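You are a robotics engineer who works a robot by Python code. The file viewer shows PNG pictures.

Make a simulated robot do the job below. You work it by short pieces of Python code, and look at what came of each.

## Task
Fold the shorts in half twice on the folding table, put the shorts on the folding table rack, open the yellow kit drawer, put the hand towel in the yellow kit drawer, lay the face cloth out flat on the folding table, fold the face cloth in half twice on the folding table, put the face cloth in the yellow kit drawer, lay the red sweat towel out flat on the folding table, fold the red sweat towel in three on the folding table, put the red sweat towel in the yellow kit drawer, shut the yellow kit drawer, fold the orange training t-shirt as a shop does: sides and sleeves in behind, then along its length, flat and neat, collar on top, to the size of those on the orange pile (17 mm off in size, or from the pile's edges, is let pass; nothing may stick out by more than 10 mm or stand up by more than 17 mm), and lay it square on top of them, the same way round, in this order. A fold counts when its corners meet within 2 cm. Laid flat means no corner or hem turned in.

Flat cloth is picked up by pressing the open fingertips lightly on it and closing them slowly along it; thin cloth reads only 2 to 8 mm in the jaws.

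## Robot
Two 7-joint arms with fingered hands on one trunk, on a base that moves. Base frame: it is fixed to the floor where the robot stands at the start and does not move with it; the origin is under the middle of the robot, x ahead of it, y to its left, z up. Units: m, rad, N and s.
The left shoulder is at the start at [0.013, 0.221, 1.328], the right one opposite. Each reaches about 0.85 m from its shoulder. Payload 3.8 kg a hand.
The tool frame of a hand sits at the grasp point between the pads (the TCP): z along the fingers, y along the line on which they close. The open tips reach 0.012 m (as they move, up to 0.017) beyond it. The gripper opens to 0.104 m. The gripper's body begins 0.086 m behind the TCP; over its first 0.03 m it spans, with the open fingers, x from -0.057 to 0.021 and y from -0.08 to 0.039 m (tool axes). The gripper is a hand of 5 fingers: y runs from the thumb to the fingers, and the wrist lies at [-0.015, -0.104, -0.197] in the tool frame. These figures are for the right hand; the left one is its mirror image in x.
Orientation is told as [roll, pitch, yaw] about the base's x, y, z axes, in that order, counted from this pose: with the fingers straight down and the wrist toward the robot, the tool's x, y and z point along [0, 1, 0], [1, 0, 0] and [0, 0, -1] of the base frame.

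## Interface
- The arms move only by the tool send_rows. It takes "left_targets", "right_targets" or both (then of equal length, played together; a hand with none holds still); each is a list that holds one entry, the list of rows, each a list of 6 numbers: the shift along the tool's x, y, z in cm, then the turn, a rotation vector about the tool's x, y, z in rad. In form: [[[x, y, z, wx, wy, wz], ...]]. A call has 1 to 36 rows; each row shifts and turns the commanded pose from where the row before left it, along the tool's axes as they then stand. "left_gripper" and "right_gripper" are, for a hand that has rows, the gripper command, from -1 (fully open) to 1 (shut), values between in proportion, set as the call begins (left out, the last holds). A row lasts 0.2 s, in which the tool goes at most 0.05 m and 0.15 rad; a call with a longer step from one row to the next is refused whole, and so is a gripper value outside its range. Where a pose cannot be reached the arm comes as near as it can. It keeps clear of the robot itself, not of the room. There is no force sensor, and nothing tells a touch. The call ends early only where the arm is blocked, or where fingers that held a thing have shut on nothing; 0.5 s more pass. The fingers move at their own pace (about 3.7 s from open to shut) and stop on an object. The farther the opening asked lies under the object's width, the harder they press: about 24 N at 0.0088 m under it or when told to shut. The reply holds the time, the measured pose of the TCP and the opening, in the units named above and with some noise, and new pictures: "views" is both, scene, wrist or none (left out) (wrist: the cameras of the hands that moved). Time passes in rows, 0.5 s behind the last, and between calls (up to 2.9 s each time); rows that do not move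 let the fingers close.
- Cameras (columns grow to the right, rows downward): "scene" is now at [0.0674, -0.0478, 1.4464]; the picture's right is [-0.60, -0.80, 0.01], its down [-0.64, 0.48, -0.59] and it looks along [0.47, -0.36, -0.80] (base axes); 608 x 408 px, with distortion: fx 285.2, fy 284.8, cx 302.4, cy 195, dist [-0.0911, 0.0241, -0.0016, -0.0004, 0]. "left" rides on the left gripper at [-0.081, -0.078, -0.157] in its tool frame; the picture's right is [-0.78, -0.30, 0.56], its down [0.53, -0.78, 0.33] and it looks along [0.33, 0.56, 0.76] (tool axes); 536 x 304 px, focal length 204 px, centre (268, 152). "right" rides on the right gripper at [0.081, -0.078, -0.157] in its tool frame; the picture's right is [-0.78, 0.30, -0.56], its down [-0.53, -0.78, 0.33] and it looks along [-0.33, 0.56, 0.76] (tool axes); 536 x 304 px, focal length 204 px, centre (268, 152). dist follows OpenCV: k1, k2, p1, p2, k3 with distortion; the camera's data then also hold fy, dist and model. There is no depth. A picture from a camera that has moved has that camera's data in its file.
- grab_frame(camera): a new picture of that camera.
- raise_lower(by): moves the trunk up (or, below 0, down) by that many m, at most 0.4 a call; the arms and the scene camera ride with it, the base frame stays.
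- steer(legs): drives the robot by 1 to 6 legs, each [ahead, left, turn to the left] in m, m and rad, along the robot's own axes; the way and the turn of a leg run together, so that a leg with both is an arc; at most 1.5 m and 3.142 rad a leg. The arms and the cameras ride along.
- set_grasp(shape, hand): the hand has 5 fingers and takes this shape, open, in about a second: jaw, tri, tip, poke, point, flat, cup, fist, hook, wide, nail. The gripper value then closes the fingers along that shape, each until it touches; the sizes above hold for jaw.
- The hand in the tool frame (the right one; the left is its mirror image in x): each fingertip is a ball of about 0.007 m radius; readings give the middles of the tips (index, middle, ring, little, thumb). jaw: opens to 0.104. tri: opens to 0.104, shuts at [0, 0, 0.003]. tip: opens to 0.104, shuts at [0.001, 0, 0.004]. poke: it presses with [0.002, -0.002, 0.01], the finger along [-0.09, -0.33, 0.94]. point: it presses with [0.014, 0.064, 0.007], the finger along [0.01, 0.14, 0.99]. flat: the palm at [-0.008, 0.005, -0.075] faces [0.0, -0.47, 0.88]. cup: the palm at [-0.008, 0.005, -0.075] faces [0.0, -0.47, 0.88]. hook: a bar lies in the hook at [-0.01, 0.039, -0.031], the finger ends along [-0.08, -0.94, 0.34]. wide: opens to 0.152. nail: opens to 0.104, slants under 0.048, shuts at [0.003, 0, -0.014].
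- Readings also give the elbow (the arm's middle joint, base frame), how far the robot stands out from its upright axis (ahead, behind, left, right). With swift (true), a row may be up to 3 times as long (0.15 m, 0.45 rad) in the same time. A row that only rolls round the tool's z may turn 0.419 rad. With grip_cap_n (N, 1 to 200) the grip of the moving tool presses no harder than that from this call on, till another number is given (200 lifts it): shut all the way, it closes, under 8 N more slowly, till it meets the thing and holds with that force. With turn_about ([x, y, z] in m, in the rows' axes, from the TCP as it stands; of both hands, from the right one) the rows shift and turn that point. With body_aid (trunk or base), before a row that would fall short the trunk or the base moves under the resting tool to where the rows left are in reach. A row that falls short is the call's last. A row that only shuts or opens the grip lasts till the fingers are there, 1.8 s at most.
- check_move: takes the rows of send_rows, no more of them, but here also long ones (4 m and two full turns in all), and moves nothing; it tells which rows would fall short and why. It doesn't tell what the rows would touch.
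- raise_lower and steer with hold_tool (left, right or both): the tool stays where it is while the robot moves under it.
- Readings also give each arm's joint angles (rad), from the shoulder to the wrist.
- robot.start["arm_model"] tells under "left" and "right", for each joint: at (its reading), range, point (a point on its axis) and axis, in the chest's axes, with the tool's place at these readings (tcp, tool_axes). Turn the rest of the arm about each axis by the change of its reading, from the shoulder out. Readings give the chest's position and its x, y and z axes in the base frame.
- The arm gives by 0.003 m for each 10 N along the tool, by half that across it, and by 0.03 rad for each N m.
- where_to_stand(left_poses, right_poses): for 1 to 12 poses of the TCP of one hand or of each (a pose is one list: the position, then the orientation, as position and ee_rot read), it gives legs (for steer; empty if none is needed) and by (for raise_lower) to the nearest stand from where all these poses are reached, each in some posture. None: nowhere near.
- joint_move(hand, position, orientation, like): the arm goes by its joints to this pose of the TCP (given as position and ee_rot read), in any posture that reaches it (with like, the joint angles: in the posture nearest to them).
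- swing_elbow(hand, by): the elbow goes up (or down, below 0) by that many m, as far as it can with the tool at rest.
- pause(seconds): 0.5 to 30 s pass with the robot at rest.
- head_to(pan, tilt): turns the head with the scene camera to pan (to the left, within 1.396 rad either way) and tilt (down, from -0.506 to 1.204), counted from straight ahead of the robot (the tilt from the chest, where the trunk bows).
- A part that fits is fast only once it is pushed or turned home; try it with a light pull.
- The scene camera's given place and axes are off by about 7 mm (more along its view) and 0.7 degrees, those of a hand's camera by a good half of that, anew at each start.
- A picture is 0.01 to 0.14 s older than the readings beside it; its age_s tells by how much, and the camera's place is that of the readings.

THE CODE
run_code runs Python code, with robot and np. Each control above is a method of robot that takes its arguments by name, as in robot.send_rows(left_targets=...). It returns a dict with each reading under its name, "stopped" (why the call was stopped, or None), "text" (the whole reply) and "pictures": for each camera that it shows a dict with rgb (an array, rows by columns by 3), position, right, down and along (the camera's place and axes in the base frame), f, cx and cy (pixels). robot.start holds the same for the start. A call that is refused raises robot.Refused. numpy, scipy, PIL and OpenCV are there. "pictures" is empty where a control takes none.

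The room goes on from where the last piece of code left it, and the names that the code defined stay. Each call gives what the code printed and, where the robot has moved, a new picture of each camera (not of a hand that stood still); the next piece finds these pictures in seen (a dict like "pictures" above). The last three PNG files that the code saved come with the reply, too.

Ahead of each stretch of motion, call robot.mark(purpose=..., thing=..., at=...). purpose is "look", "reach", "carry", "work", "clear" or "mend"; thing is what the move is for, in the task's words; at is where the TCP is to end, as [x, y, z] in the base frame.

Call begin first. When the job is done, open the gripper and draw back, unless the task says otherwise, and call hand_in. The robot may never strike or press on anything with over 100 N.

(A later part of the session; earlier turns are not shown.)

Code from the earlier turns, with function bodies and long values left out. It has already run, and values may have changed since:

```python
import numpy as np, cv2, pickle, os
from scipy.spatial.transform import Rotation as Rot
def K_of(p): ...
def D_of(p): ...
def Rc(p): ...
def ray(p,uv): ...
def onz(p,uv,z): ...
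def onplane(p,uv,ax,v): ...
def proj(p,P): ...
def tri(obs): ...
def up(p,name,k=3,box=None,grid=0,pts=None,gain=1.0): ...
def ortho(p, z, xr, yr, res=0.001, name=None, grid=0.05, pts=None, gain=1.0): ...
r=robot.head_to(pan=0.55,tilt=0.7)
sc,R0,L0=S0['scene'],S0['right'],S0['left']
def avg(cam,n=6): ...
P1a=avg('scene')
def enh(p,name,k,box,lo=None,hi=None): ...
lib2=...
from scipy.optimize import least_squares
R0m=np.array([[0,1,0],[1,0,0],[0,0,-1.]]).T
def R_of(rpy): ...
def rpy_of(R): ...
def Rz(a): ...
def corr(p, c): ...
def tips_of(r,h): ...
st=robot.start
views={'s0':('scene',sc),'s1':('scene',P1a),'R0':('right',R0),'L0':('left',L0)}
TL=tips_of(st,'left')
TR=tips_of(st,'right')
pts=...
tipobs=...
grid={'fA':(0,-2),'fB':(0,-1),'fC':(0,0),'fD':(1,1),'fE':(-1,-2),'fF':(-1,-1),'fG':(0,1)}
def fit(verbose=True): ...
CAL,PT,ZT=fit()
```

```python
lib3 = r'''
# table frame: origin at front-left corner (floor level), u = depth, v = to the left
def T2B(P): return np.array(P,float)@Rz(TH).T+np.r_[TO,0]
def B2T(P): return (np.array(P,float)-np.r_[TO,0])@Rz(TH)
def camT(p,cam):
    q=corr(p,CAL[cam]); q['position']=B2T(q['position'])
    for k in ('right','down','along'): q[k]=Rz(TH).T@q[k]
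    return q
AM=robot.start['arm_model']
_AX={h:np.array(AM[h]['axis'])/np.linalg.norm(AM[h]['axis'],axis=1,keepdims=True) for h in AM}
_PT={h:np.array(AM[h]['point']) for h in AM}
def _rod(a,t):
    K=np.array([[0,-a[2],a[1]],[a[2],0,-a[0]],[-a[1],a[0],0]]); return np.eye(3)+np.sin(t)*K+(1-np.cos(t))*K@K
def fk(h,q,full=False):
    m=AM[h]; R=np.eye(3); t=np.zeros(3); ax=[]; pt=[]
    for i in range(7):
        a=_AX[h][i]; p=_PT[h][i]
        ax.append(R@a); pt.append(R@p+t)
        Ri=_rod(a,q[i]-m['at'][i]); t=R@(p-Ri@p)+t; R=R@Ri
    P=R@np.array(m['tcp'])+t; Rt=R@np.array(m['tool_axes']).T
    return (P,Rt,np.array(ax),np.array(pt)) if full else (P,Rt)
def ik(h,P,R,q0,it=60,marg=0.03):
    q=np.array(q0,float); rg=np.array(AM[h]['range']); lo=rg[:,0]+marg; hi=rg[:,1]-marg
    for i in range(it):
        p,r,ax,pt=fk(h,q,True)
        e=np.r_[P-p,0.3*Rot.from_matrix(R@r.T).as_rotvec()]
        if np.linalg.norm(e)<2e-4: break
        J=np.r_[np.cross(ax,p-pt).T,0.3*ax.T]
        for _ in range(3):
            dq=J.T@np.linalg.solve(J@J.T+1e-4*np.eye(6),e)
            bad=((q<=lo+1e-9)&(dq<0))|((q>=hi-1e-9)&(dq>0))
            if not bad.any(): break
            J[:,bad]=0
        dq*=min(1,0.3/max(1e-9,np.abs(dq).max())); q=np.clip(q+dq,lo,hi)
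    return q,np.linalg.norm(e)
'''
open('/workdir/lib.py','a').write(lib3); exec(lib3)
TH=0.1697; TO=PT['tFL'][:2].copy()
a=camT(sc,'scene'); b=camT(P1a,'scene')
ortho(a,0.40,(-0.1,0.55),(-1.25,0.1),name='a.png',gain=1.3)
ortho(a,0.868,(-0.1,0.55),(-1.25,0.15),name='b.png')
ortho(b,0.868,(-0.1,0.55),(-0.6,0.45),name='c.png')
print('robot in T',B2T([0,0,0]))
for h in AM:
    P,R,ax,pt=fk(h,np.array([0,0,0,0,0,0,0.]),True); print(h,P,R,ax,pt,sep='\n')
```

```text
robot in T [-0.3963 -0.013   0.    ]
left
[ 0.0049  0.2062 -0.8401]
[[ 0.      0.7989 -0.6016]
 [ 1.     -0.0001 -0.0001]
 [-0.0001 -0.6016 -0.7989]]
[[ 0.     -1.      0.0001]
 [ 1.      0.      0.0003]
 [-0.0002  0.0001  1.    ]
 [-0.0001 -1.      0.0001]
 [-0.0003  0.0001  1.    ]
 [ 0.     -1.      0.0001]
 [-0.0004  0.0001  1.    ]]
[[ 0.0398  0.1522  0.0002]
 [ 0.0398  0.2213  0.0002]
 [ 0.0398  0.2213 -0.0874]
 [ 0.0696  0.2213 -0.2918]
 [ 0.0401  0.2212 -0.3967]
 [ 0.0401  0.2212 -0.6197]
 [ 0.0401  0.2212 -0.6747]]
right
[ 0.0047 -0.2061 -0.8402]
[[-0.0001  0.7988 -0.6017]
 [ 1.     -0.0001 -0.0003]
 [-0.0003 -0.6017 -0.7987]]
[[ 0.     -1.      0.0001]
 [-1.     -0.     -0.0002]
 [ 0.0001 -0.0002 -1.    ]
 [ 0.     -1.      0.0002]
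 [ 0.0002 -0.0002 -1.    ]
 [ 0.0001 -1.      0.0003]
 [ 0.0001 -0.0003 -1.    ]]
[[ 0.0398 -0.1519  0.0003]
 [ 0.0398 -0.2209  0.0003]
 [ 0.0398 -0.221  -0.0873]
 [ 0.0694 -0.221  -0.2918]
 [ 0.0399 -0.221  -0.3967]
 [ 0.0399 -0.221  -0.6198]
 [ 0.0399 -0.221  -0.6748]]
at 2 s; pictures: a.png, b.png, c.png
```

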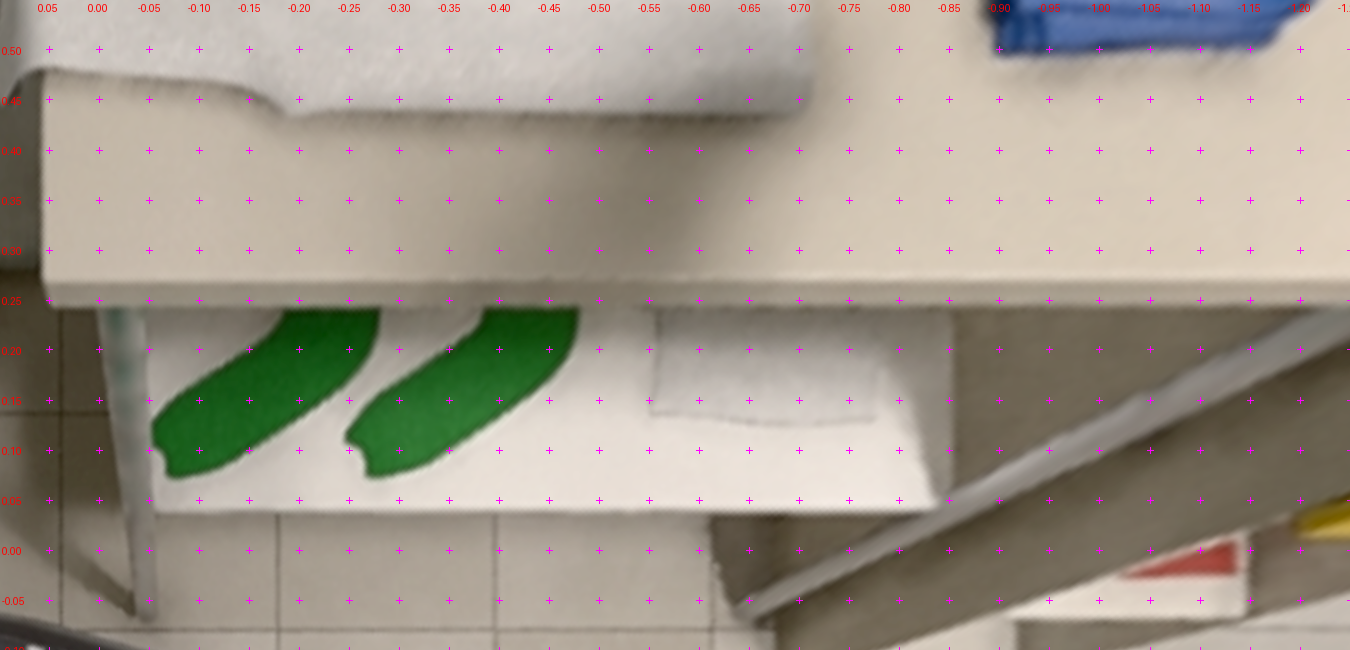

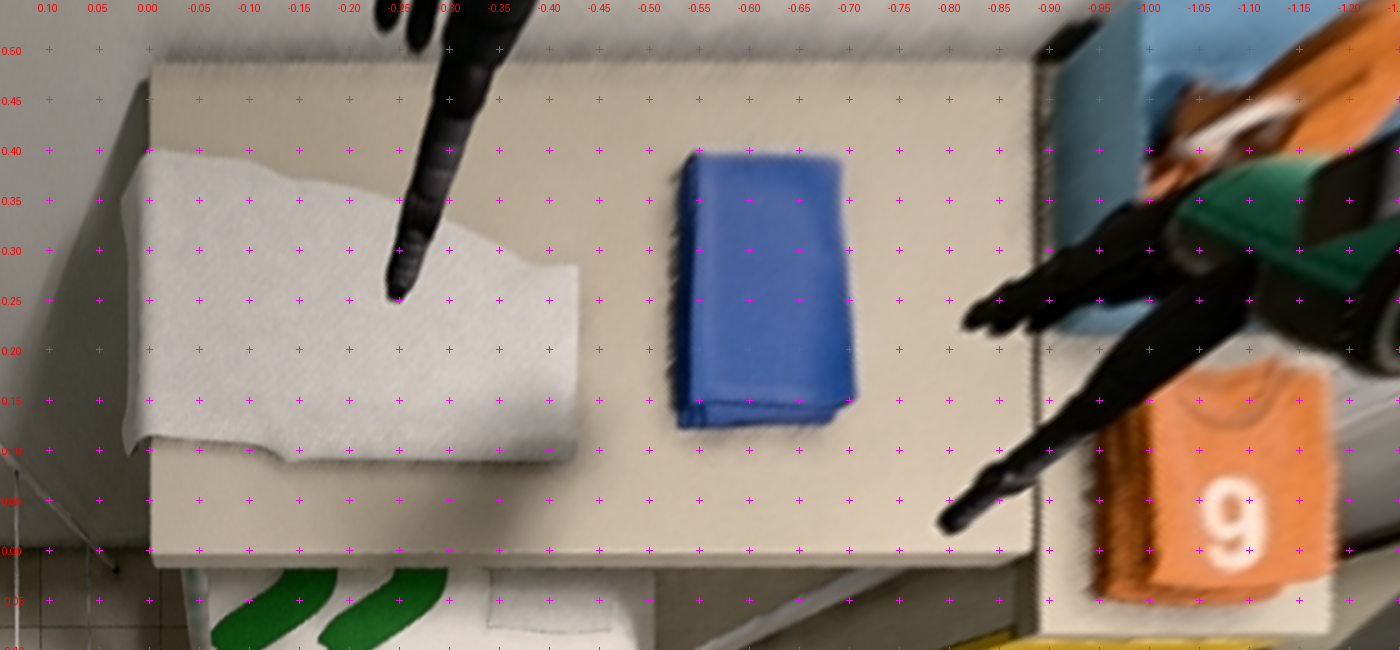

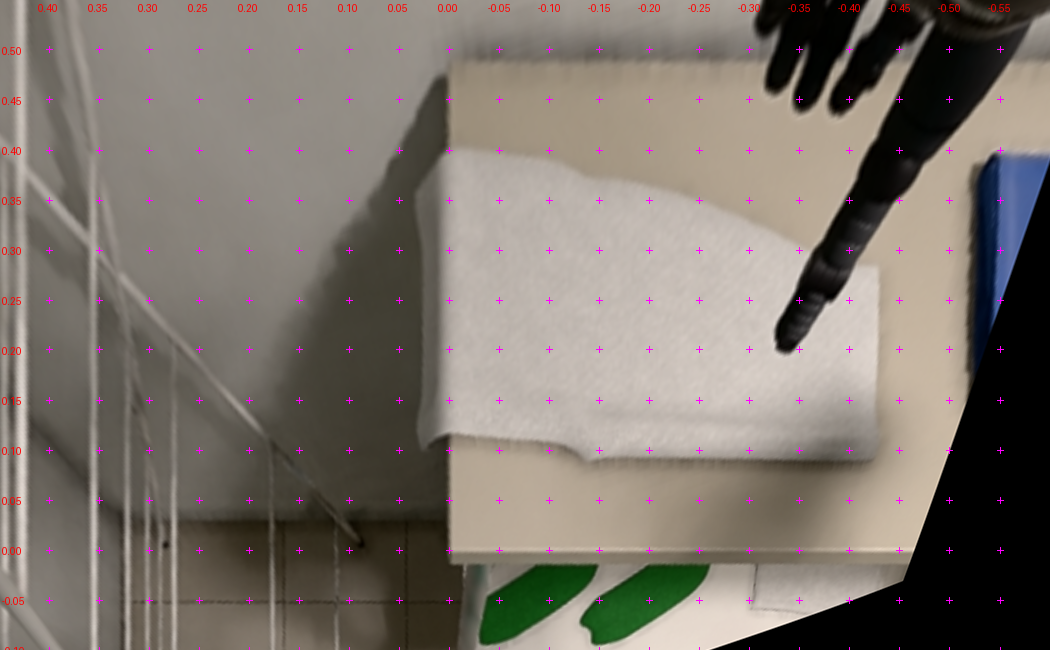

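```python
lib4 = r'''
import time
from scipy.spatial.transform import Slerp
from scipy.interpolate import PchipInterpolator
def RT(yaw=0,pitch=0,roll=0):
    # tool axes in the table frame; degrees; pitch>0 tilts the fingertips away from the wrist; roll about the tool's closing line
    return Rz(np.radians(yaw))@Rot.from_euler('y',-np.radians(pitch)).as_matrix()@Rot.from_euler('x',np.radians(roll)).as_matrix()@R0m
def meas(h,r=None):
    r=r or ST['r']; return B2T(r[h+'_position']),Rz(TH).T@R_of(r[h+'_ee_rot'])
def base(r=None):
    r=r or ST['r']; x,y,a=r['robot x, y, heading']; return np.r_[B2T([x,y,0])[:2],a-TH]
def chest(r=None):
    r=r or ST['r']; return B2T(r['chest position']),Rz(TH).T@np.array(r['chest axes']).T
def tipsT(h,r=None): return B2T(tips_of(r or ST['r'],h))
def note(r,sync=()):
    ST['r']=r
    for h in sync: CMD[h]=meas(h)
    LOG.append({k:v for k,v in r.items() if k not in('pictures','text')})
    if r.get('stopped'): print('STOPPED:',r['stopped'])
    return r
def status(hs=('left','right')):
    r=ST['r']; print('t',r['clock'],'base',base(),'chest',chest()[0],'trunk',r['trunk travel left (down, up)'],'out',r['stands out'])
    for h in hs:
        P,R=meas(h); print(' ',h,P,'err',(P-CMD[h][0])*1000,'mm',np.round(Rot.from_matrix(R@CMD[h][1].T).as_rotvec(),3),'open',r[h+'_opening'],'q',r[h+'_joint angles'],'elb',B2T(r[h+'_elbow']))
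def path(start,wps,n=None,speed=0.035,wspeed=0.12,ease=True):
    # smooth path through waypoints [(P,R),...]; returns the poses at the rows
    K=[start]+list(wps); Ps=np.array([k[0] for k in K],float); Rs=Rot.from_matrix(np.array([k[1] for k in K]))
    d=np.maximum(np.maximum(np.linalg.norm(np.diff(Ps,axis=0),axis=1)/speed,(Rs[1:]*Rs[:-1].inv()).magnitude()/wspeed),1e-6)
    s=np.r_[0,np.cumsum(d)]; fp=PchipInterpolator(s,Ps); fr=Slerp(s,Rs)
    m=n or max(1,int(np.ceil(s[-1]*(1.25 if ease else 1))))
    while True:
        t=np.arange(1,m+1)/m
        if ease and m>3:
            a=0.2; t=np.where(t<a,t*t/(2*a),np.where(t>1-a,1-a-(1-t)**2/(2*a),t-a/2))/(1-a)
        tt=np.clip(t*s[-1],0,s[-1]); out=list(zip(fp(tt),fr(tt).as_matrix()))
        rw=rows_of(start,out)
        if np.linalg.norm(rw[:,:3],axis=1).max()<4.95 and np.linalg.norm(rw[:,3:],axis=1).max()<0.148: return out
        m+=1
def rows_of(start,poses):
    P,R=start; o=[]
    for p,r in poses:
        o.append(np.r_[R.T@(p-P)*100,Rot.from_matrix(R.T@r).as_rotvec()]); P,R=p,r
    return np.array(o)
def gval(o): return float(np.clip(1-2*o/0.104,-1,1))
def play(L=None,R=None,gl=None,gr=None,check=False,**kw):
    # L,R: lists of poses (table frame), one per row
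    D={h:list(p) for h,p in (('left',L),('right',R)) if p is not None}
    n=max(len(p) for p in D.values())
    for h in D: D[h]+= [D[h][-1]]*(n-len(D[h]))
    G={'left':gl,'right':gr}
    if check:
        k=max(1,int(np.ceil(n/36))); a={}
        for h in D:
            q=D[h][::-1][::k][::-1]; a[h+'_targets']=[rows_of(CMD[h],q).tolist()]
        t=robot.check_move(**a)['text']; print('check:',t); return t
    nc=int(np.ceil(n/36)); b=np.linspace(0,n,nc+1).astype(int)
    for i in range(nc):
        a=dict(kw)
        for h in D:
            a[h+'_targets']=[rows_of(CMD[h],D[h][b[i]:b[i+1]]).tolist()]
            if G[h] is not None and i==0: a[h+'_gripper']=G[h]
        t0=time.time(); r=note(robot.send_rows(**a)); ST['wall']=time.time()-t0
        for h in D: CMD[h]=D[h][b[i+1]-1]
        ex=[l for l in r['text'].split('\n') if l.split(':')[0] not in KNOWN]
        if ex: print('REPLY:',ex)
        if r.get('stopped'):
            for h in D: CMD[h]=meas(h)
            raise RuntimeError('stopped: '+str(r['stopped']))
    return r
def go(L=None,R=None,gl=None,gr=None,n=None,speed=0.035,wspeed=0.12,ease=True,check=False,**kw):
    W={h:w for h,w in (('left',L),('right',R)) if w is not None}
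    m=n or 1
    while True:
        if n is None and m==1: m=max(len(path(CMD[h],W[h],None,speed,wspeed,ease)) for h in W)
        Q={h:path(CMD[h],W[h],m,speed,wspeed,ease) for h in W}
        m2=max(len(q) for q in Q.values())
        if all(len(q)==m2 for q in Q.values()): break
        m=m2; n=m2
    return play(Q.get('left'),Q.get('right'),gl,gr,check,**kw)
def drive(u,v,a=0,via=(),**kw):
    b=base(); legs=[]
    for g in list(via)+[(u,v,a)]:
        g=np.array([g[0],g[1],np.radians(g[2])]); d=Rz(b[2])[:2,:2].T@(g[:2]-b[:2]); w=g[2]-b[2]
        if abs(w)>1e-4:
            V=np.array([[np.sin(w),np.cos(w)-1],[1-np.cos(w),np.sin(w)]])/w; d=np.linalg.solve(V,d)
        legs.append([float(d[0]),float(d[1]),float(w)]); b=g
    r=note(robot.steer(legs=legs,**kw),('left','right'))
    ex=[l for l in r['text'].split('\n') if l.split(':')[0] not in KNOWN]
    if ex: print('REPLY:',ex)
    return r
def lift(by,**kw):
    r=note(robot.raise_lower(by=by,**kw),('left','right'))
    ex=[l for l in r['text'].split('\n') if l.split(':')[0] not in KNOWN]
    if ex: print('REPLY:',ex)
    return r
def head(pan,tilt): return note(robot.head_to(pan=pan,tilt=tilt))
def look_at(P):
    c,R=chest(); d=R.T@(np.array(P)-(c+R@np.array([0.09,0,0.13])))
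    return head(float(np.clip(np.arctan2(d[1],d[0]),-1.39,1.39)),float(np.clip(np.arctan2(-d[2],np.hypot(d[0],d[1])),-0.5,1.2)))
def mark(purpose,thing,at): robot.mark(purpose=purpose,thing=thing,at=[float(x) for x in T2B(at)])
def jmove(h,P,R,like=None):
    a=dict(hand=h,position=T2B(P).tolist(),orientation=rpy_of(Rz(TH)@R).tolist())
    if like is not None: a['like']=[float(x) for x in like]
    return note(robot.joint_move(**a),(h,))
def shot(cam,n=3,keep=None):
    ps=[robot.grab_frame(camera=cam)['pictures'][cam] for i in range(n)]
    p=dict(ps[-1]); p['rgb']=np.clip(np.mean([q['rgb'].astype(float) for q in ps],0)+.5,0,255).astype(np.uint8)
    if keep: RAW[keep]=(cam,p,dict(LOG[-1]))
    return camT(p,cam)
def ikT(h,P,R,q0=None,ch=None):
    c,Rc_=ch or chest(); q0=ST['r'][h+'_joint angles'] if q0 is None else q0
    return ik(h,Rc_.T@(np.array(P)-c),Rc_.T@R,q0)
def A(*x): return np.array(x,float)
'''
open('/workdir/lib.py','a').write(lib4); exec(lib4)
ST={'r':r}; LOG=[]; RAW={}; CMD={}
KNOWN={l.split(':')[0] for l in robot.start['text'].split('\n')}
note(r,('left','right')); status()
mark('reach','shorts',[0.19,-0.40,0.95])
t0=time.time(); r=drive(-0.36,-0.28,0); print(time.time()-t0); status()
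```

```text
t 1.8 base [-0.3979 -0.0114 -0.1647] chest [-0.4227 -0.0087  1.3282] trunk [-0.398, 0.059] out [0.5, 0.32, 0.31, 0.5]
  left [ 0.0053 -0.1662  1.1813] err [0. 0. 0.] mm [0. 0. 0.] open 0.1036 q [1.691, 0.237, -1.522, 1.845, -2.093, 1.627, -1.564] elb [-0.0546  0.1934  1.3609]
  right [-0.0659 -0.5091  1.1116] err [0. 0. 0.] mm [0. 0. 0.] open 0.1036 q [-0.033, 0.787, 0.49, 2.059, 0.897, -1.566, 0.044] elb [-0.4406 -0.4497  1.1311]
1.2979960441589355
t 4.5 base [-0.3617 -0.2768 -0.0077] chest [-0.3872 -0.2776  1.3281] trunk [-0.398, 0.059] out [0.5, 0.35, 0.34, 0.5]
  left [ 0.0611 -0.3639  1.1811] err [0. 0. 0.] mm [0. 0. 0.] open 0.1036 q [1.691, 0.237, -1.52, 1.845, -2.093, 1.627, -1.564] elb [-0.0564 -0.0184  1.3612]
  right [ 0.0462 -0.7136  1.1114] err [0. 0. 0.] mm [0. 0. 0.] open 0.1036 q [-0.033, 0.787, 0.49, 2.059, 0.897, -1.566, 0.044] elb [-0.3331 -0.7158  1.1309]
at 4 s; pictures: scene, right, left
```

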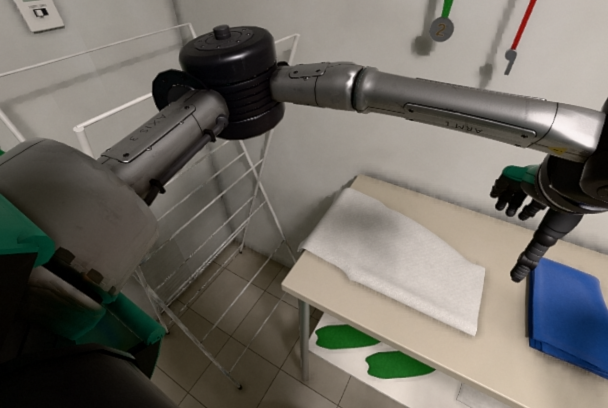

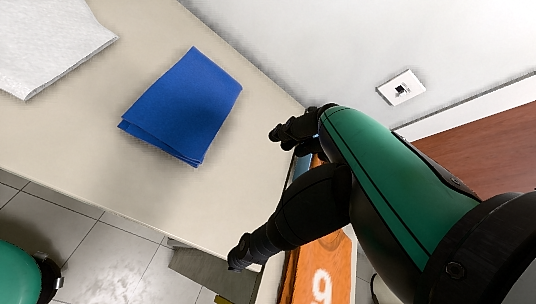

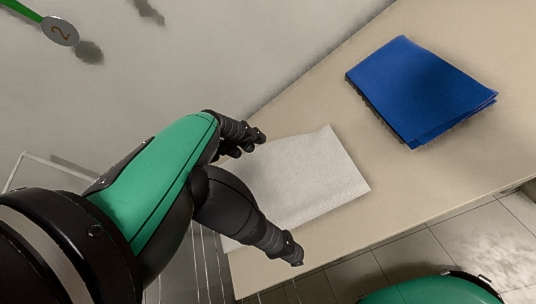

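```python
s2=shot('scene',keep='s2'); R2=shot('right',keep='R2'); L2=shot('left',keep='L2')
up(R2,'a.png',6,box=(0,0,260,200),grid=10)
up(s2,'b.png',4.5,box=(260,150,608,408),grid=10,gain=1.2)
up(L2,'c.png',5,box=(210,10,536,304),grid=10)
```

```text
at 4 s; pictures: a.png, b.png, c.png
```

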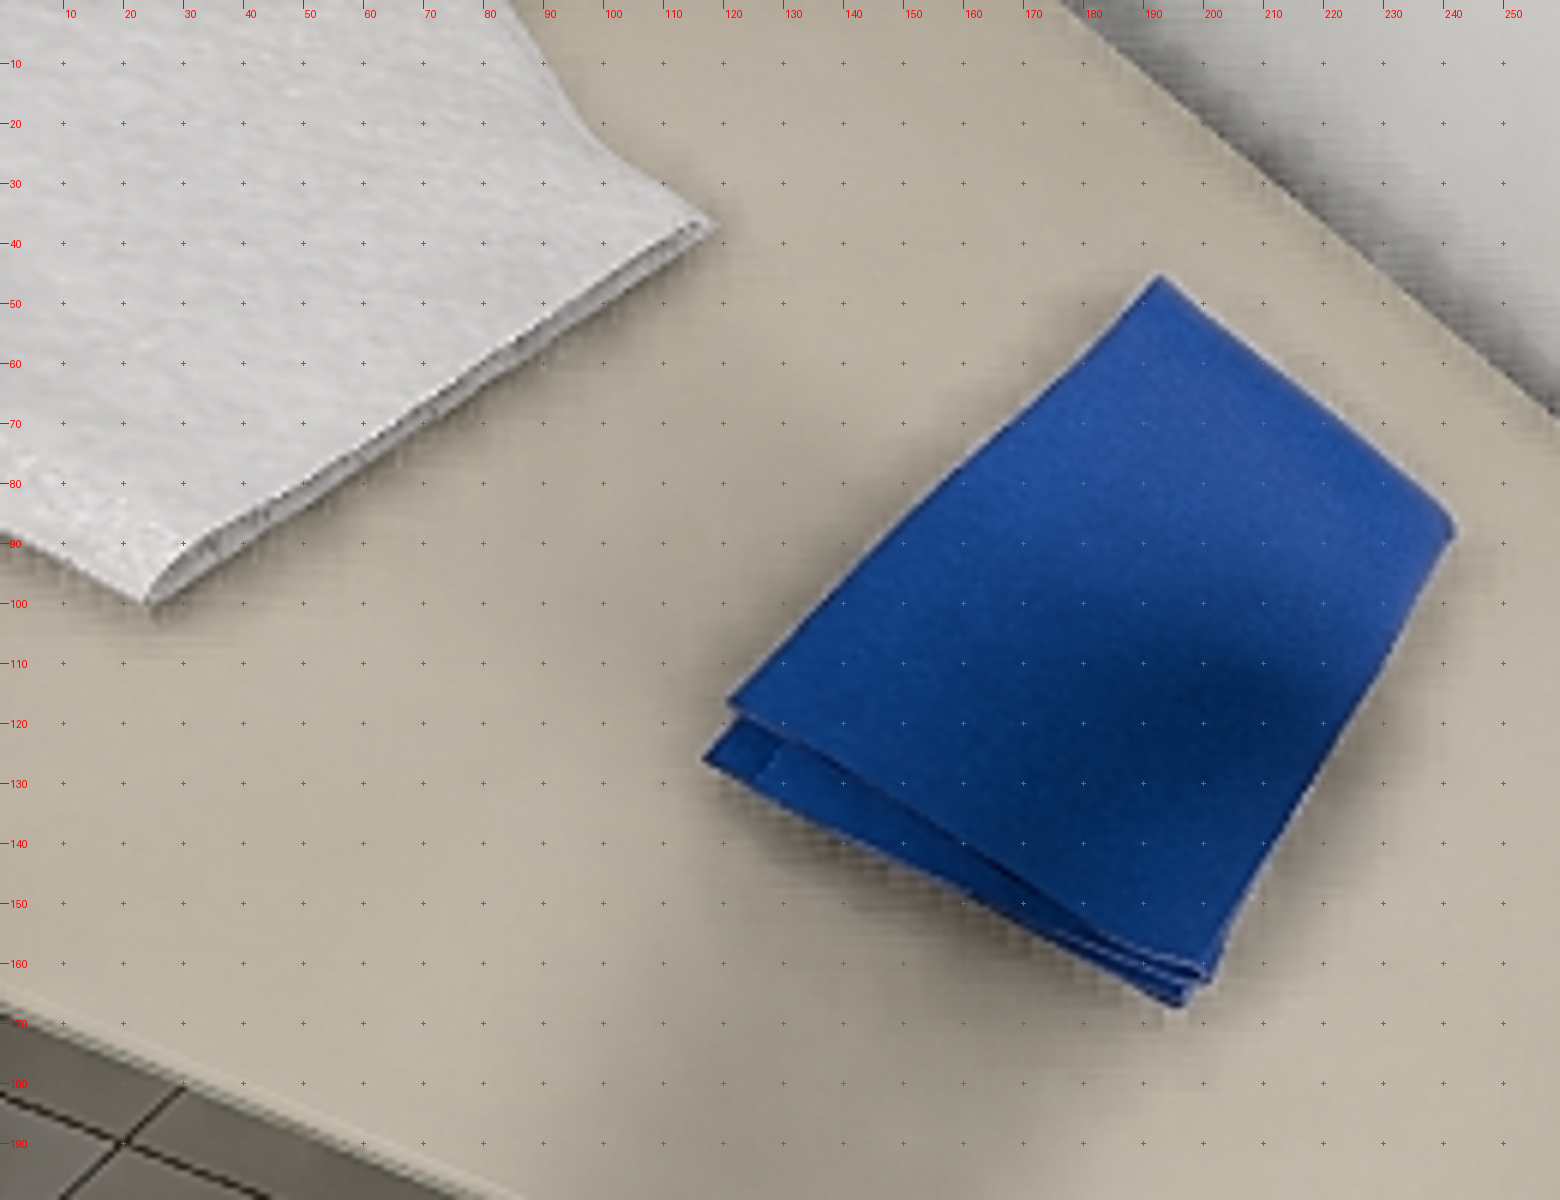

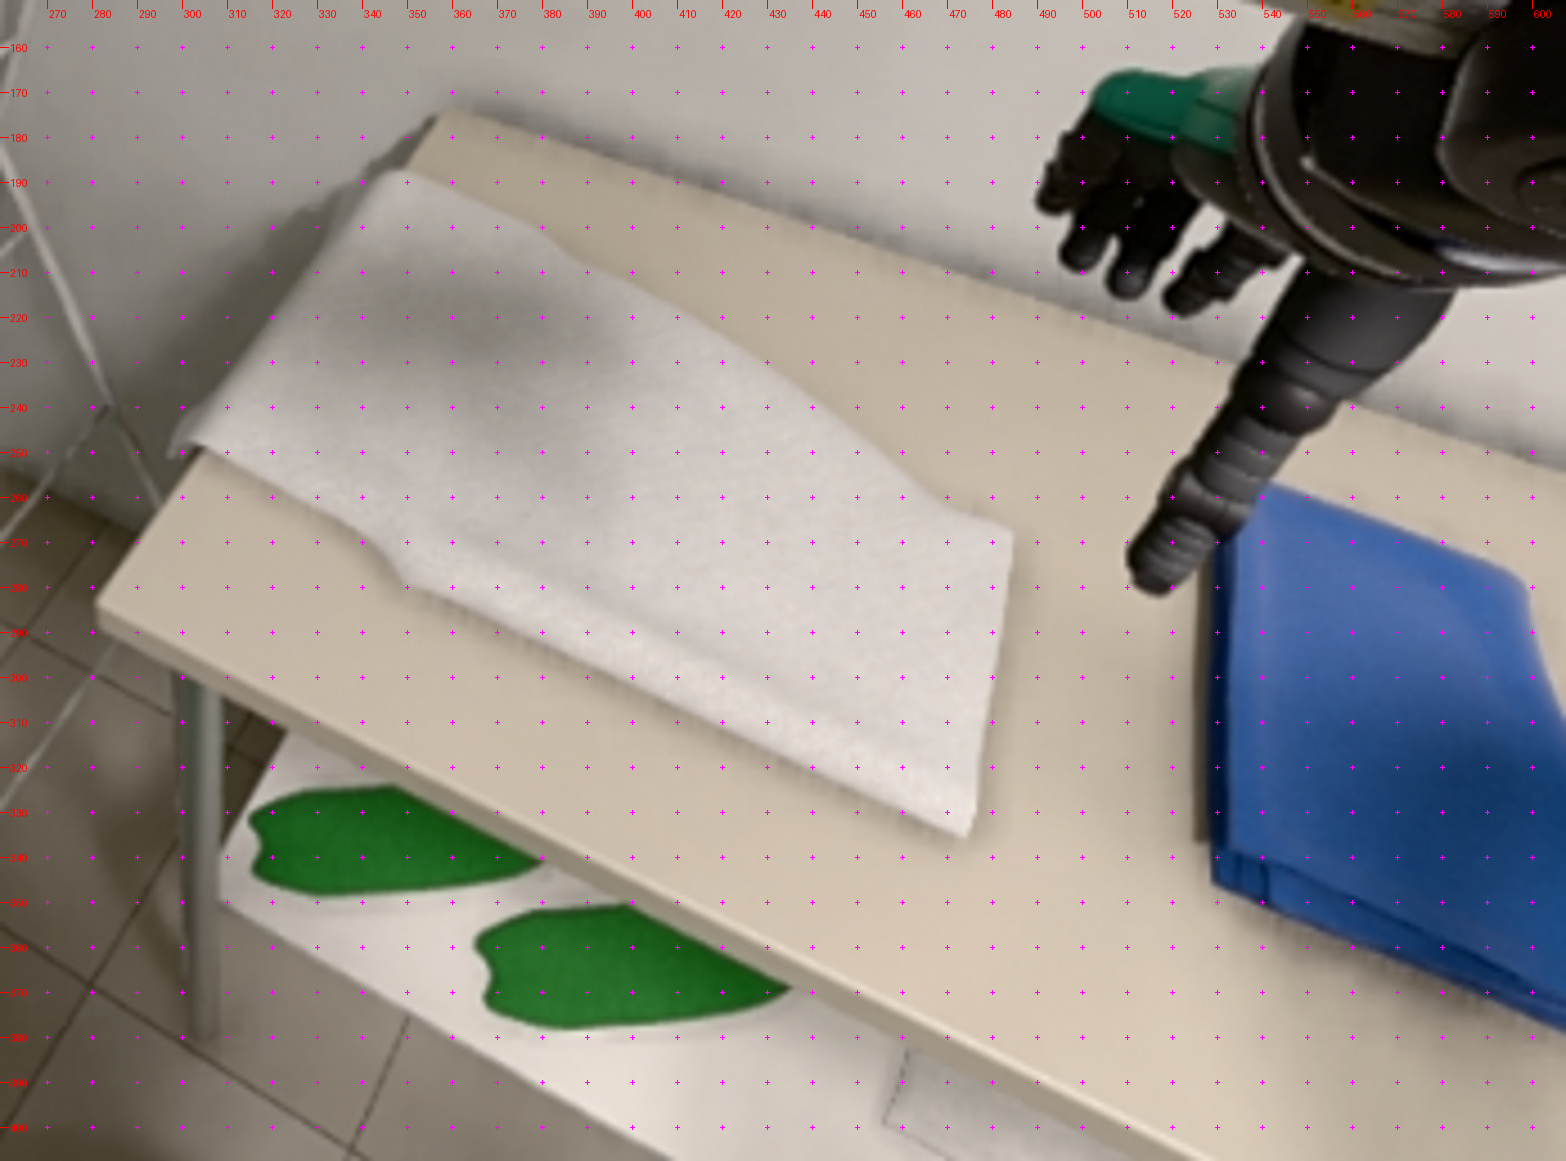

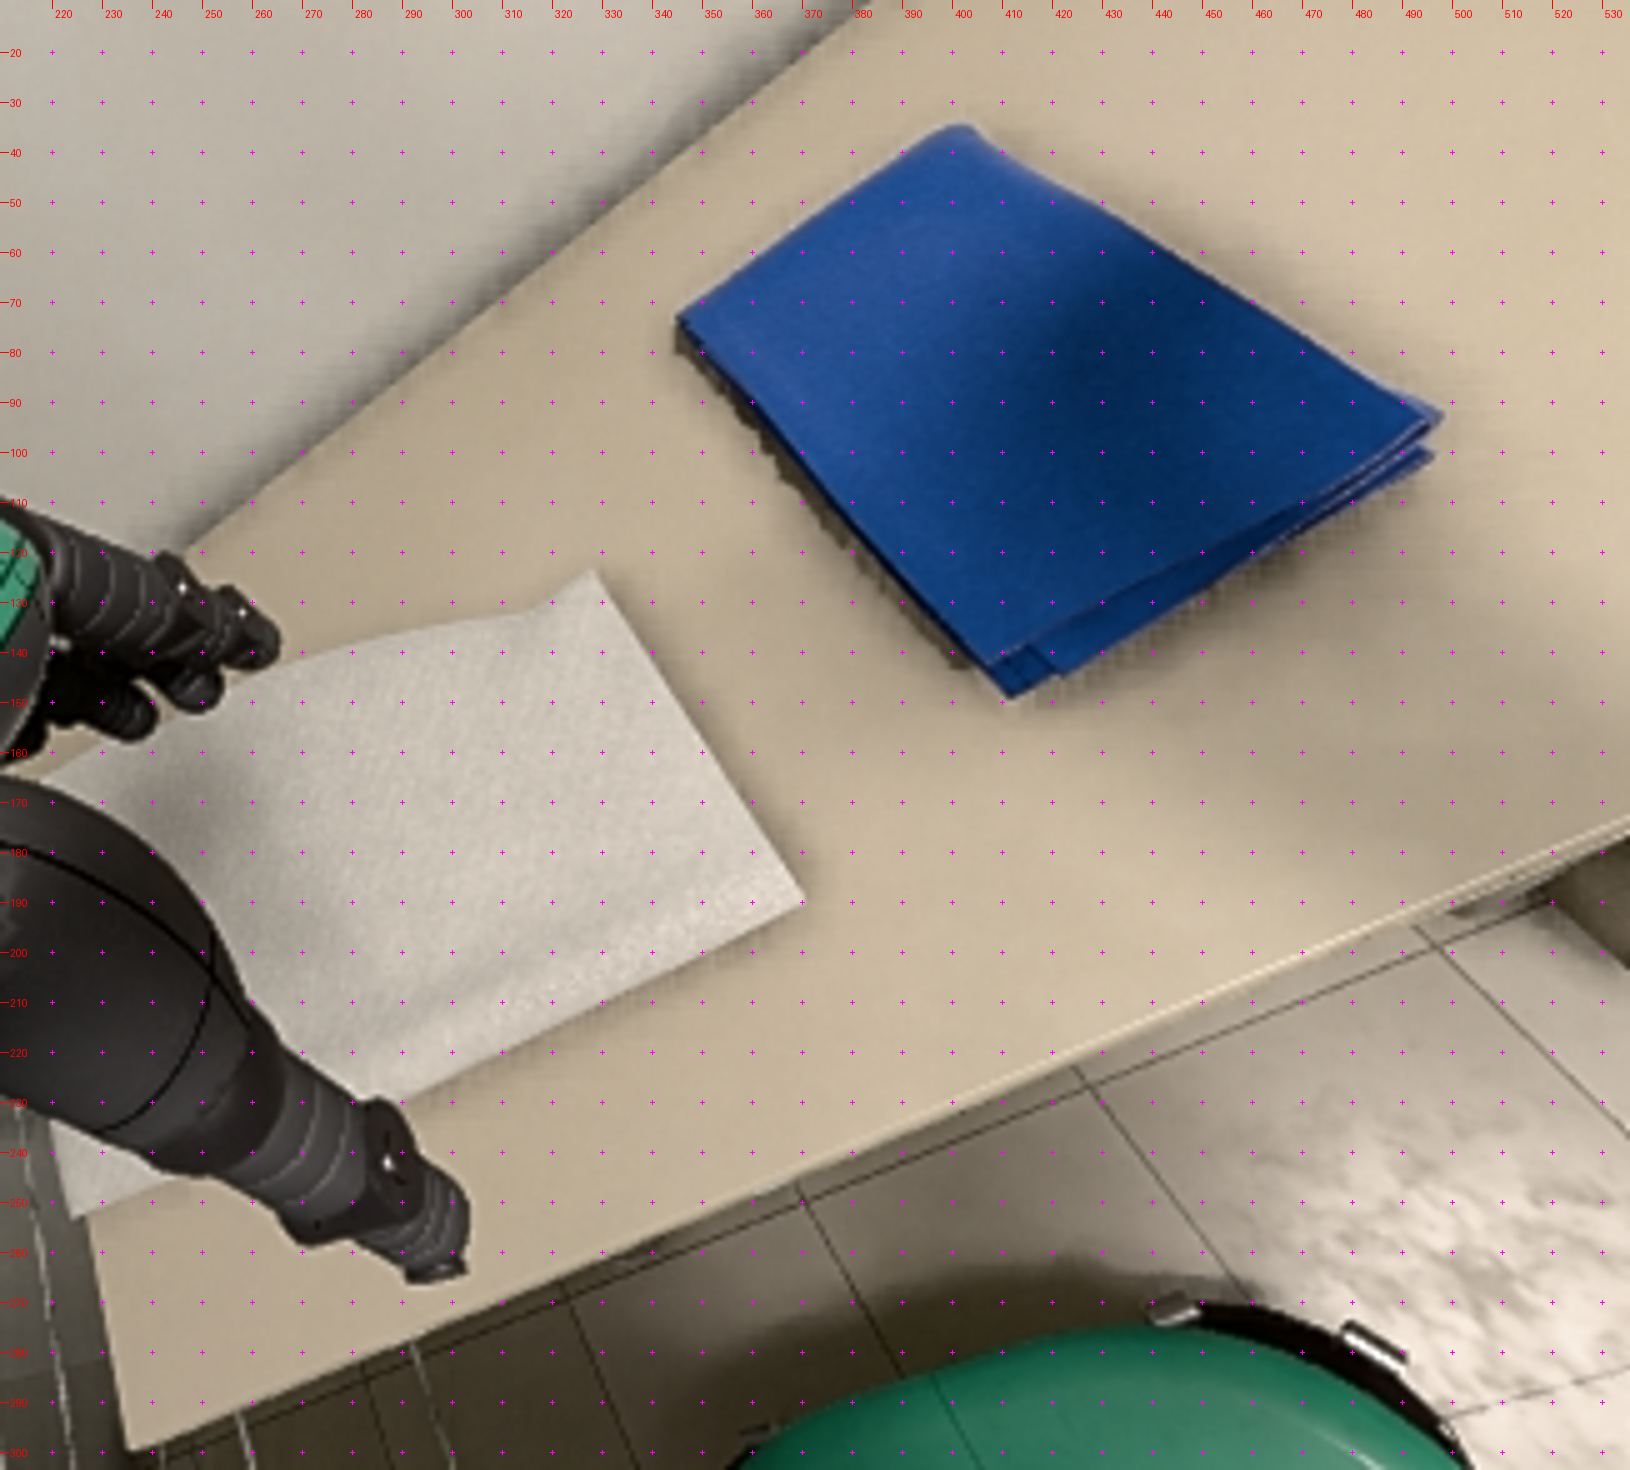

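```python
RAW['s0']=('scene',sc,st); RAW['s1']=('scene',P1a,st); RAW['R0']=('right',R0,st); RAW['L0']=('left',L0,st)
def add(k,kind=None,**o):
    if k not in pts: pts[k]=(kind,{})
    pts[k][1].update(o)
add('tFL',s2=(281,283.3),L2=(235,299.5)); add('tBL',s2=(358.5,173.8))
add('wfar',s2=(484.7,268),R2=(116.5,34.8),L2=(328.6,123.2)); add('wnear',s2=(474.7,335.7),R2=(24,100.6),L2=(370.6,190))
add('crotch',s2=(349,279)); add('wband',s2=(470,263),R2=(98,22),L2=(315.5,131.8))
add('bNL',s2=(528.5,345.7),R2=(116.3,126),L2=(411.6,149.3)); add('fc',s2=(456,399.2)); add('sockn',s2=(368.5,365.5))
add('bFL','free',s0=(235,90.7),R0=(252.5,58.8),L0=(367,19),R2=(192.7,44.8),L2=(344.6,72.8))
add('bTL','free',s2=(533,338.3),R2=(120.2,116.4),L2=(406.8,142.8))
add('hemN','free',s0=(126,263.3),s1=(361,272.3),s2=(296.7,251.3),L0=(270,222))
add('fB',L2=(427.3,227.3),R2=(20,190)); add('fC',L2=(370.3,250)); add('fA',L2=(497,199)); add('fG',s2=(336.7,406)); add('fD',s2=(279.7,368))
pts['fA'][1].pop('R0')
tipobs2=[('s0','left',1,(146.5,115)),('s0','left',2,(134.5,117)),('s0','left',3,(118.5,111.5)),('s0','left',4,(183.3,156.5)),
        ('s0','right',4,(367.5,100.3)),('s0','right',0,(325,74)),
        ('s1','left',0,(522.5,215)),('s1','left',1,(509.7,211.5)),('s1','left',2,(499,205.7)),('s1','left',3,(493,193.5)),('s1','left',4,(516,276.5))]
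STAND={'s0':0,'s1':0,'R0':0,'L0':0,'s2':1,'R2':1,'L2':1}
POSE={'R0':'r0','R2':'r0','L0':'l0','L2':'l0',('s0','left'):'l0',('s1','left'):'l0',('s0','right'):'r0'}
def fit2(show=True,sb=0.003):
    names=[k for k in pts if pts[k][0]!='floor']; poses=sorted(set(POSE.values())); ns=max(STAND.values())
    x0=list(CAL['scene'])+list(CAL['right'])+list(CAL['left'])+[ZT,0.4444,-0.1308,0.1697,0.3008]
    iP=len(x0); x0+=[0]*(3*len(poses)); iS=len(x0); x0+=[0]*(3*ns); iX=len(x0)
    for k in names:
        kind,o=pts[k]
        if k in PT: x0+=list(PT[k])
        else: x0+=list(tri([(corr(RAW[v][1],CAL[RAW[v][0]]),uv) for v,uv in o.items()])[0])
    def unpack(x):
        C={'scene':x[0:6],'right':x[6:12],'left':x[12:18]}
        P={k:x[iX+3*i:iX+3+3*i] for i,k in enumerate(names)}
        for k,g in grid.items(): P[k]=np.r_[x[19:21],0]+Rz(x[21])@np.array([g[0],g[1],0])*x[22]
        return C,P,{k:x[iP+3*i:iP+3*i+3] for i,k in enumerate(poses)},np.r_[np.zeros(3),x[iS:iX]].reshape(-1,3)
    def res(x,show=False):
        C,P,dP,dS=unpack(x); V={}; V0={}
        for v in STAND:
            c,p,rd=RAW[v]; q=corr(p,C[c])
            if v in POSE: q['position']=q['position']+dP[POSE[v]]
            V0[v]=dict(q); s=dS[STAND[v]]; b=np.r_[rd['robot x, y, heading'][:2],0]; M=Rz(s[2])
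            q['position']=M@(q['position']-b)+b+np.r_[s[:2],0]
            for k in('right','down','along'): q[k]=M@q[k]
            V[v]=q
        r=[]
        for k,(kind,o) in pts.items():
            for v,uv in o.items():
                e=proj(V[v],P[k])-uv; r+=list(e/0.5)
                if show and np.abs(e).max()>0.8: print(k,v,np.round(e,1),end='; ')
            if kind=='table': r.append((P[k][2]-x[18])/0.0005)
            if kind=='cloth': r.append((P[k][2]-x[18]-0.008)/0.004)
        for v,h,i,uv in tipobs2:
            e=proj(V0[v],tips_of(RAW[v][2],h)[i]+dP[POSE[(v,h)]])-uv; r+=list(e/1.5)
        a,b,c,d=P['tFL'],P['tBL'],P['tBR'],P['tFR']
        r+=list((a+c-b-d)[:2]/0.002); r.append(np.dot(b-a,d-a)/0.002)
        r+=list(x[0:3]/0.015)+list(x[3:6]/0.007)+list(x[6:9]/0.007)+list(x[9:12]/0.004)+list(x[12:15]/0.007)+list(x[15:18]/0.004)+list(x[iP:iS]/0.003)+list(x[iS:iX]/sb)
        return np.array(r)
    s=least_squares(res,np.array(x0,float),loss='soft_l1',f_scale=2)
    res(s.x,True); C,P,dP,dS=unpack(s.x); cov=np.linalg.inv(s.jac.T@s.jac)
    print('\ncost',s.cost,C,'zt',s.x[18],'+-',cov[18,18]**.5,'grid',s.x[19:23],'\ndP',dP,'dS',dS)
    if show: print({k:np.round(B2T(P[k]),4).tolist() for k in names})
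    return C,P,s.x[18],s.x[21]
C_,P_,z_,th_=fit2()
```

```text
wfar R2 [-0.1  0.8]; wfar L2 [-0.1  0.9]; wnear s0 [ 1.  -0.7]; wnear L2 [ 0.4 -0.8]; crotch L0 [-0.9  0.1]; wband R0 [0.9 1.1]; wband s2 [-1.7 -1.8]; bNL s2 [0.9 0.1]; sockn s1 [0.1 0.9]; sockn R0 [ 0.1 -0.8]; fB R2 [77.4 30.3]; fD s1 [0.  0.8]; fD s2 [ 31.  -51.4]; fE R0 [-1.4 -0.4]; fG s2 [-57.1 -36.6]; 
cost 1166.6537334893023 {'scene': array([-0.0213,  0.008 ,  0.0131,  0.0018, -0.0011, -0.003 ]), 'right': array([-0.0022,  0.012 ,  0.0017, -0.0005,  0.0021,  0.0066]), 'left': array([-0.0026, -0.0025, -0.0022, -0.0001,  0.0008,  0.0012])} zt 0.856875863592659 +- 0.0030499140169670982 grid [ 0.4431 -0.1348  0.1701  0.3002] 
dP {'l0': array([-0.0004, -0.0007, -0.001 ]), 'r0': array([ 0.0034, -0.0041, -0.0007])} dS [[ 0.      0.      0.    ]
 [-0.0009  0.0004 -0.0014]]
{'tFL': [0.0059, -0.0006, 0.8569], 'tBL': [0.5022, -0.0015, 0.8568], 'tBR': [0.5027, -0.8986, 0.857], 'tFR': [0.0054, -0.8976, 0.8569], 'wfar': [0.286, -0.4302, 0.8678], 'wnear': [0.0946, -0.4283, 0.863], 'crotch': [0.0948, -0.1395, 0.8614], 'wband': [0.2934, -0.3906, 0.8603], 'bNL': [0.1275, -0.5356, 0.8623], 'fc': [0.1371, -0.5527, 0.3985], 'sockn': [0.0996, -0.2642, 0.3979], 'foot': [0.4943, 0.1991, -0.0586], 'bFL': [0.3871, -0.5372, 0.8768], 'bTL': [0.1386, -0.5344, 0.8783], 'hemN': [0.1254, 0.0271, 0.8301]}
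at 4 s; pictures: none, as the robot has not moved
```

```python
pts['fB'][1].pop('R2'); pts['fD'][1].pop('s2'); pts['fG'][1]['s2']=(279.7,368); pts['fC'][1]['s2']=(336.7,406); pts['fC'][1]['R2']=(20,190)
pts.pop('wband')
C_,P_,z_,th_=fit2()
C_,P_,z_,th_=fit2(sb=0.0005)
```

```text
wfar R2 [-0.1  0.9]; wfar L2 [-0.2  0.9]; wnear s0 [ 1.  -0.7]; sockn s1 [0.1 0.9]; fC s2 [ 0.8 -0.7]; fE R0 [-1.2 -0.1]; 
cost 39.315759387143274 {'scene': array([-0.0221,  0.0071,  0.0129,  0.0023, -0.0013, -0.0028]), 'right': array([-0.0011,  0.0112,  0.002 , -0.001 ,  0.0021,  0.0054]), 'left': array([-0.0016, -0.0026, -0.0024, -0.0007,  0.0022,  0.0011])} zt 0.8592323736254535 +- 0.0028828501675241857 grid [ 0.4433 -0.1325  0.168   0.3009] 
dP {'l0': array([-0.001 , -0.0005, -0.0008]), 'r0': array([ 0.0028, -0.0034, -0.0007])} dS [[ 0.      0.      0.    ]
 [-0.0012  0.0003 -0.0003]]
{'tFL': [0.0042, -0.0007, 0.8592], 'tBL': [0.4979, -0.0012, 0.8592], 'tBR': [0.4985, -0.8933, 0.8593], 'tFR': [0.0039, -0.8927, 0.8592], 'wfar': [0.2835, -0.4281, 0.87], 'wnear': [0.0929, -0.4264, 0.8652], 'crotch': [0.0933, -0.1389, 0.863], 'bNL': [0.1258, -0.5333, 0.8642], 'fc': [0.1365, -0.5519, 0.3989], 'sockn': [0.0973, -0.2628, 0.4026], 'foot': [0.4806, 0.1967, -0.0351], 'bFL': [0.3843, -0.5346, 0.8792], 'bTL': [0.1367, -0.5323, 0.8809], 'hemN': [0.1236, 0.0272, 0.8318]}
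wfar R2 [-0.2  1. ]; wfar L2 [-0.1  1. ]; wnear s0 [ 1.  -0.7]; sockn s1 [0.1 0.9]; fE R0 [-1.2 -0.1]; 
cost 40.0716323043585 {'scene': array([-0.0216,  0.0053,  0.0112,  0.0022, -0.0014, -0.003 ]), 'right': array([ 0.0009,  0.0104,  0.0005, -0.0007,  0.002 ,  0.0053]), 'left': array([-0.0028, -0.0038, -0.0044, -0.0007,  0.0018,  0.001 ])} zt 0.8591015272206279 +- 0.0027544071168940044 grid [ 0.4447 -0.1316  0.1705  0.301 ] 
dP {'l0': array([-0.0004,  0.0004, -0.0005]), 'r0': array([ 0.0038, -0.0031, -0.0004])} dS [[ 0.      0.      0.    ]
 [-0.0003  0.     -0.    ]]
{'tFL': [0.0049, 0.0002, 0.8591], 'tBL': [0.4995, 0.0009, 0.8591], 'tBR': [0.5023, -0.8924, 0.8592], 'tFR': [0.0069, -0.8931, 0.8591], 'wfar': [0.2857, -0.4271, 0.8699], 'wnear': [0.0948, -0.4258, 0.8649], 'crotch': [0.0943, -0.138, 0.863], 'bNL': [0.1282, -0.5329, 0.864], 'fc': [0.1389, -0.5512, 0.3985], 'sockn': [0.0988, -0.2619, 0.4025], 'foot': [0.4824, 0.1991, -0.037], 'bFL': [0.3869, -0.5335, 0.8792], 'bTL': [0.1391, -0.5318, 0.8807], 'hemN': [0.1242, 0.0284, 0.8319]}
at 4 s; pictures: none, as the robot has not moved
```

```python
CAL,PT,ZT=C_,P_,z_; TH=0.1705; TO=PT['tFL'][:2].copy()
note(ST['r'],('left','right')); status()
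qn=[0.3,0.6,0.3,1.7,0.9,-1.4,0.0]
for P,R in [((0.12,-0.30,1.12),RT(-90)),((0.12,-0.30,1.12),RT(-60)),((0.19,-0.39,0.99),RT(-90)),((0.19,-0.03,0.99),RT(-90,40))]:
    for q0 in ([0.3,0.6,0.3,1.7,0.9,-1.4,0.0],[0.6,0.3,-0.3,1.4,0.3,-1.4,1.0],[0.6,0.3,-0.3,1.4,0.3,-1.4,-1.0]):
        q,e=ikT('left',P,R,q0); c,Rc_=chest(); print(P,np.round(q,2),round(e,4),'elbow',c+Rc_@fk('left',q,True)[3][3])
def wts(L=None,R=None):
    a={}
    for h,w in(('left',L),('right',R)):
        if w: a[h+'_poses']=[list(map(float,np.r_[T2B(P),rpy_of(Rz(TH)@Rm)])) for P,Rm in w]
    r=robot.where_to_stand(**a); print(r['text'])
wts(L=[((0.19,-0.39,0.87),RT(-90)),((0.19,-0.46,0.92),RT(-90)),((0.19,-0.03,0.88),RT(-90,40))])
```

```text
t 4.5 base [-0.3669 -0.2767 -0.0085] chest [-0.3923 -0.2775  1.3281] trunk [-0.398, 0.059] out [0.5, 0.35, 0.34, 0.5]
  left [ 0.0559 -0.3641  1.1811] err [0. 0. 0.] mm [0. 0. 0.] open 0.1036 q [1.691, 0.237, -1.52, 1.845, -2.093, 1.627, -1.564] elb [-0.0613 -0.0185  1.3612]
  right [ 0.0408 -0.7138  1.1114] err [0. 0. 0.] mm [0. 0. 0.] open 0.1036 q [-0.033, 0.787, 0.49, 2.059, 0.897, -1.566, 0.044] elb [-0.3385 -0.7157  1.1309]
(0.12, -0.3, 1.12) [ 0.93  0.17 -0.61  1.44  1.17 -1.65 -0.74] 0.0001 elbow [-0.1053 -0.0246  1.1703]
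(0.12, -0.3, 1.12) [ 0.96  0.22 -0.67  1.44  1.23 -1.6  -0.72] 0.0 elbow [-0.1017 -0.0131  1.1789]
(0.12, -0.3, 1.12) [ 0.79 -0.12 -0.26  1.44  0.76 -1.89 -0.91] 0.0 elbow [-0.128  -0.1021  1.1424]
(0.12, -0.3, 1.12) [ 0.8   0.2  -0.6   1.7   0.85 -1.57 -0.2 ] 0.0001 elbow [-0.1271 -0.0158  1.1423]
(0.12, -0.3, 1.12) [ 0.85  0.26 -0.67  1.7   0.91 -1.52 -0.16] 0.0001 elbow [-0.1218 -0.001   1.1529]
(0.12, -0.3, 1.12) [ 0.63 -0.16 -0.28  1.7   0.45 -1.79 -0.49] 0.0 elbow [-0.1608 -0.1137  1.1116]
(0.19, -0.39, 0.99) [ 1.13 -0.23 -0.65  0.46  1.08 -1.25 -1.19] 0.0001 elbow [-0.0893 -0.1428  1.2263]
(0.19, -0.39, 0.99) [ 1.15 -0.21 -0.76  0.46  1.19 -1.23 -1.18] 0.0 elbow [-0.0872 -0.1396  1.229 ]
(0.19, -0.39, 0.99) [ 1.08 -0.31 -0.3   0.46  0.72 -1.31 -1.24] 0.0001 elbow [-0.0959 -0.1561  1.2218]
(0.19, -0.03, 0.99) [ 1.12  0.39 -0.11  0.06  1.48 -1.84 -2.04] 0.0319 elbow [-0.0937  0.0484  1.2329]
(0.19, -0.03, 0.99) [ 0.96  0.44 -0.28  0.36  1.75 -1.81 -1.89] 0.0315 elbow [-0.1156  0.0588  1.1955]
(0.19, -0.03, 0.99) [ 0.94  0.38  0.08  0.36  1.4  -1.86 -1.9 ] 0.0309 elbow [-0.1148  0.051   1.1905]
legs: [[0.15, 0.0, 0.0]]
by: -0.2
at 4 s; pictures: scene
```

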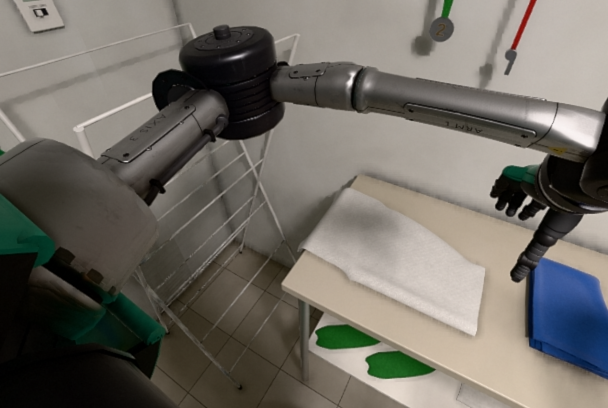

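```python
for a,b in [((40,256),(445,272)),((59,282),(485,280))]: print('base bit',tri([(corr(R0,CAL['right']),a),(corr(L0,CAL['left']),b)]))
mark('reach','shorts',[0.19,-0.39,0.87])
P=A(0.13,-0.33,1.13); q,e=ikT('left',P,RT(-90),[0.96,0.22,-0.67,1.44,1.23,-1.6,-0.72]); print(q,e)
r=jmove('left',P,RT(-90),like=q); status()
r=lift(-0.15,hold_tool='right'); status(); print(chest()[1])
r=look_at([0.2,-0.25,0.8])
```

```text
base bit (array([ 0.2195, -0.1831,  0.2112]), [array([ 0.3, -0.4]), array([0.2, 0.3])])
base bit (array([ 0.1667, -0.2769,  0.2059]), [array([-0.2,  0.2]), array([-0.2, -0.2])])
[ 1.0257  0.134  -0.6998  1.3365  1.2091 -1.5855 -0.7133] 1.5449271392125533e-05
t 9.1 base [-0.3669 -0.2765 -0.0085] chest [-0.3925 -0.277   1.3286] trunk [-0.398, 0.059] out [0.56, 0.35, 0.34, 0.5]
  left [ 0.1295 -0.3302  1.1298] err [0. 0. 0.] mm [0. 0. 0.] open 0.1038 q [1.033, 0.147, -0.719, 1.342, 1.227, -1.569, -0.705] elb [-0.0905 -0.0348  1.195 ]
  right [ 0.0406 -0.7133  1.1117] err [-0.2108  0.5437  0.3   ] mm [-0.002  0.     0.   ] open 0.1036 q [-0.035, 0.785, 0.49, 2.059, 0.895, -1.566, 0.044] elb [-0.3385 -0.7148  1.131 ]
t 12.0 base [-0.3669 -0.2765 -0.0085] chest [-0.3622 -0.2774  1.1762] trunk [-0.248, 0.209] out [0.56, 0.35, 0.34, 0.56]
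  left [ 0.13   -0.33    0.9809] err [0. 0. 0.] mm [0. 0. 0.] open 0.1038 q [1.056, 0.147, -0.661, 1.503, 1.169, -1.639, -0.63] elb [-0.0716 -0.0329  1.0192]
  right [ 0.0401 -0.7136  1.1121] err [0. 0. 0.] mm [0. 0. 0.] open 0.1036 q [0.363, 1.079, 0.531, 2.049, 1.199, -1.848, 0.206] elb [-0.2706 -0.7629  1.0571]
[[ 0.9933  0.0076  0.1149]
 [-0.0075  1.     -0.001 ]
 [-0.1149  0.0001  0.9934]]
at 13 s; pictures: scene, left
```

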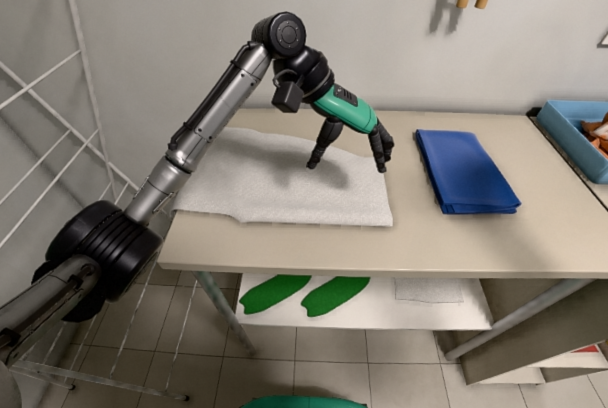

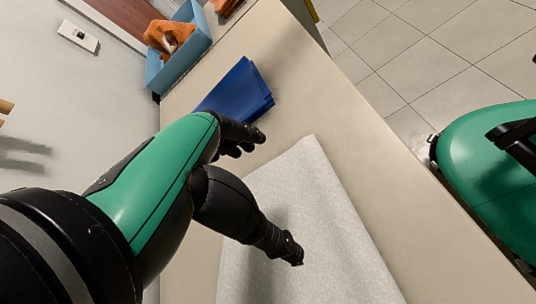

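```python
s3=shot('scene',keep='s3'); L3=shot('left',keep='L3'); R3=shot('right',keep='R3')
kp=[B2T(PT[k]) for k in PT]
up(s3,'a.png',3.3,box=(130,80,608,408),grid=10,pts=kp+list(tipsT('left')),gain=1.2)
up(L3,'b.png',3,grid=20,pts=kp,gain=1.3)
ortho(s3,0.865,(-0.05,0.55),(-0.95,0.1),name='c.png')
```

```text
at 13 s; pictures: a.png, b.png, c.png
```

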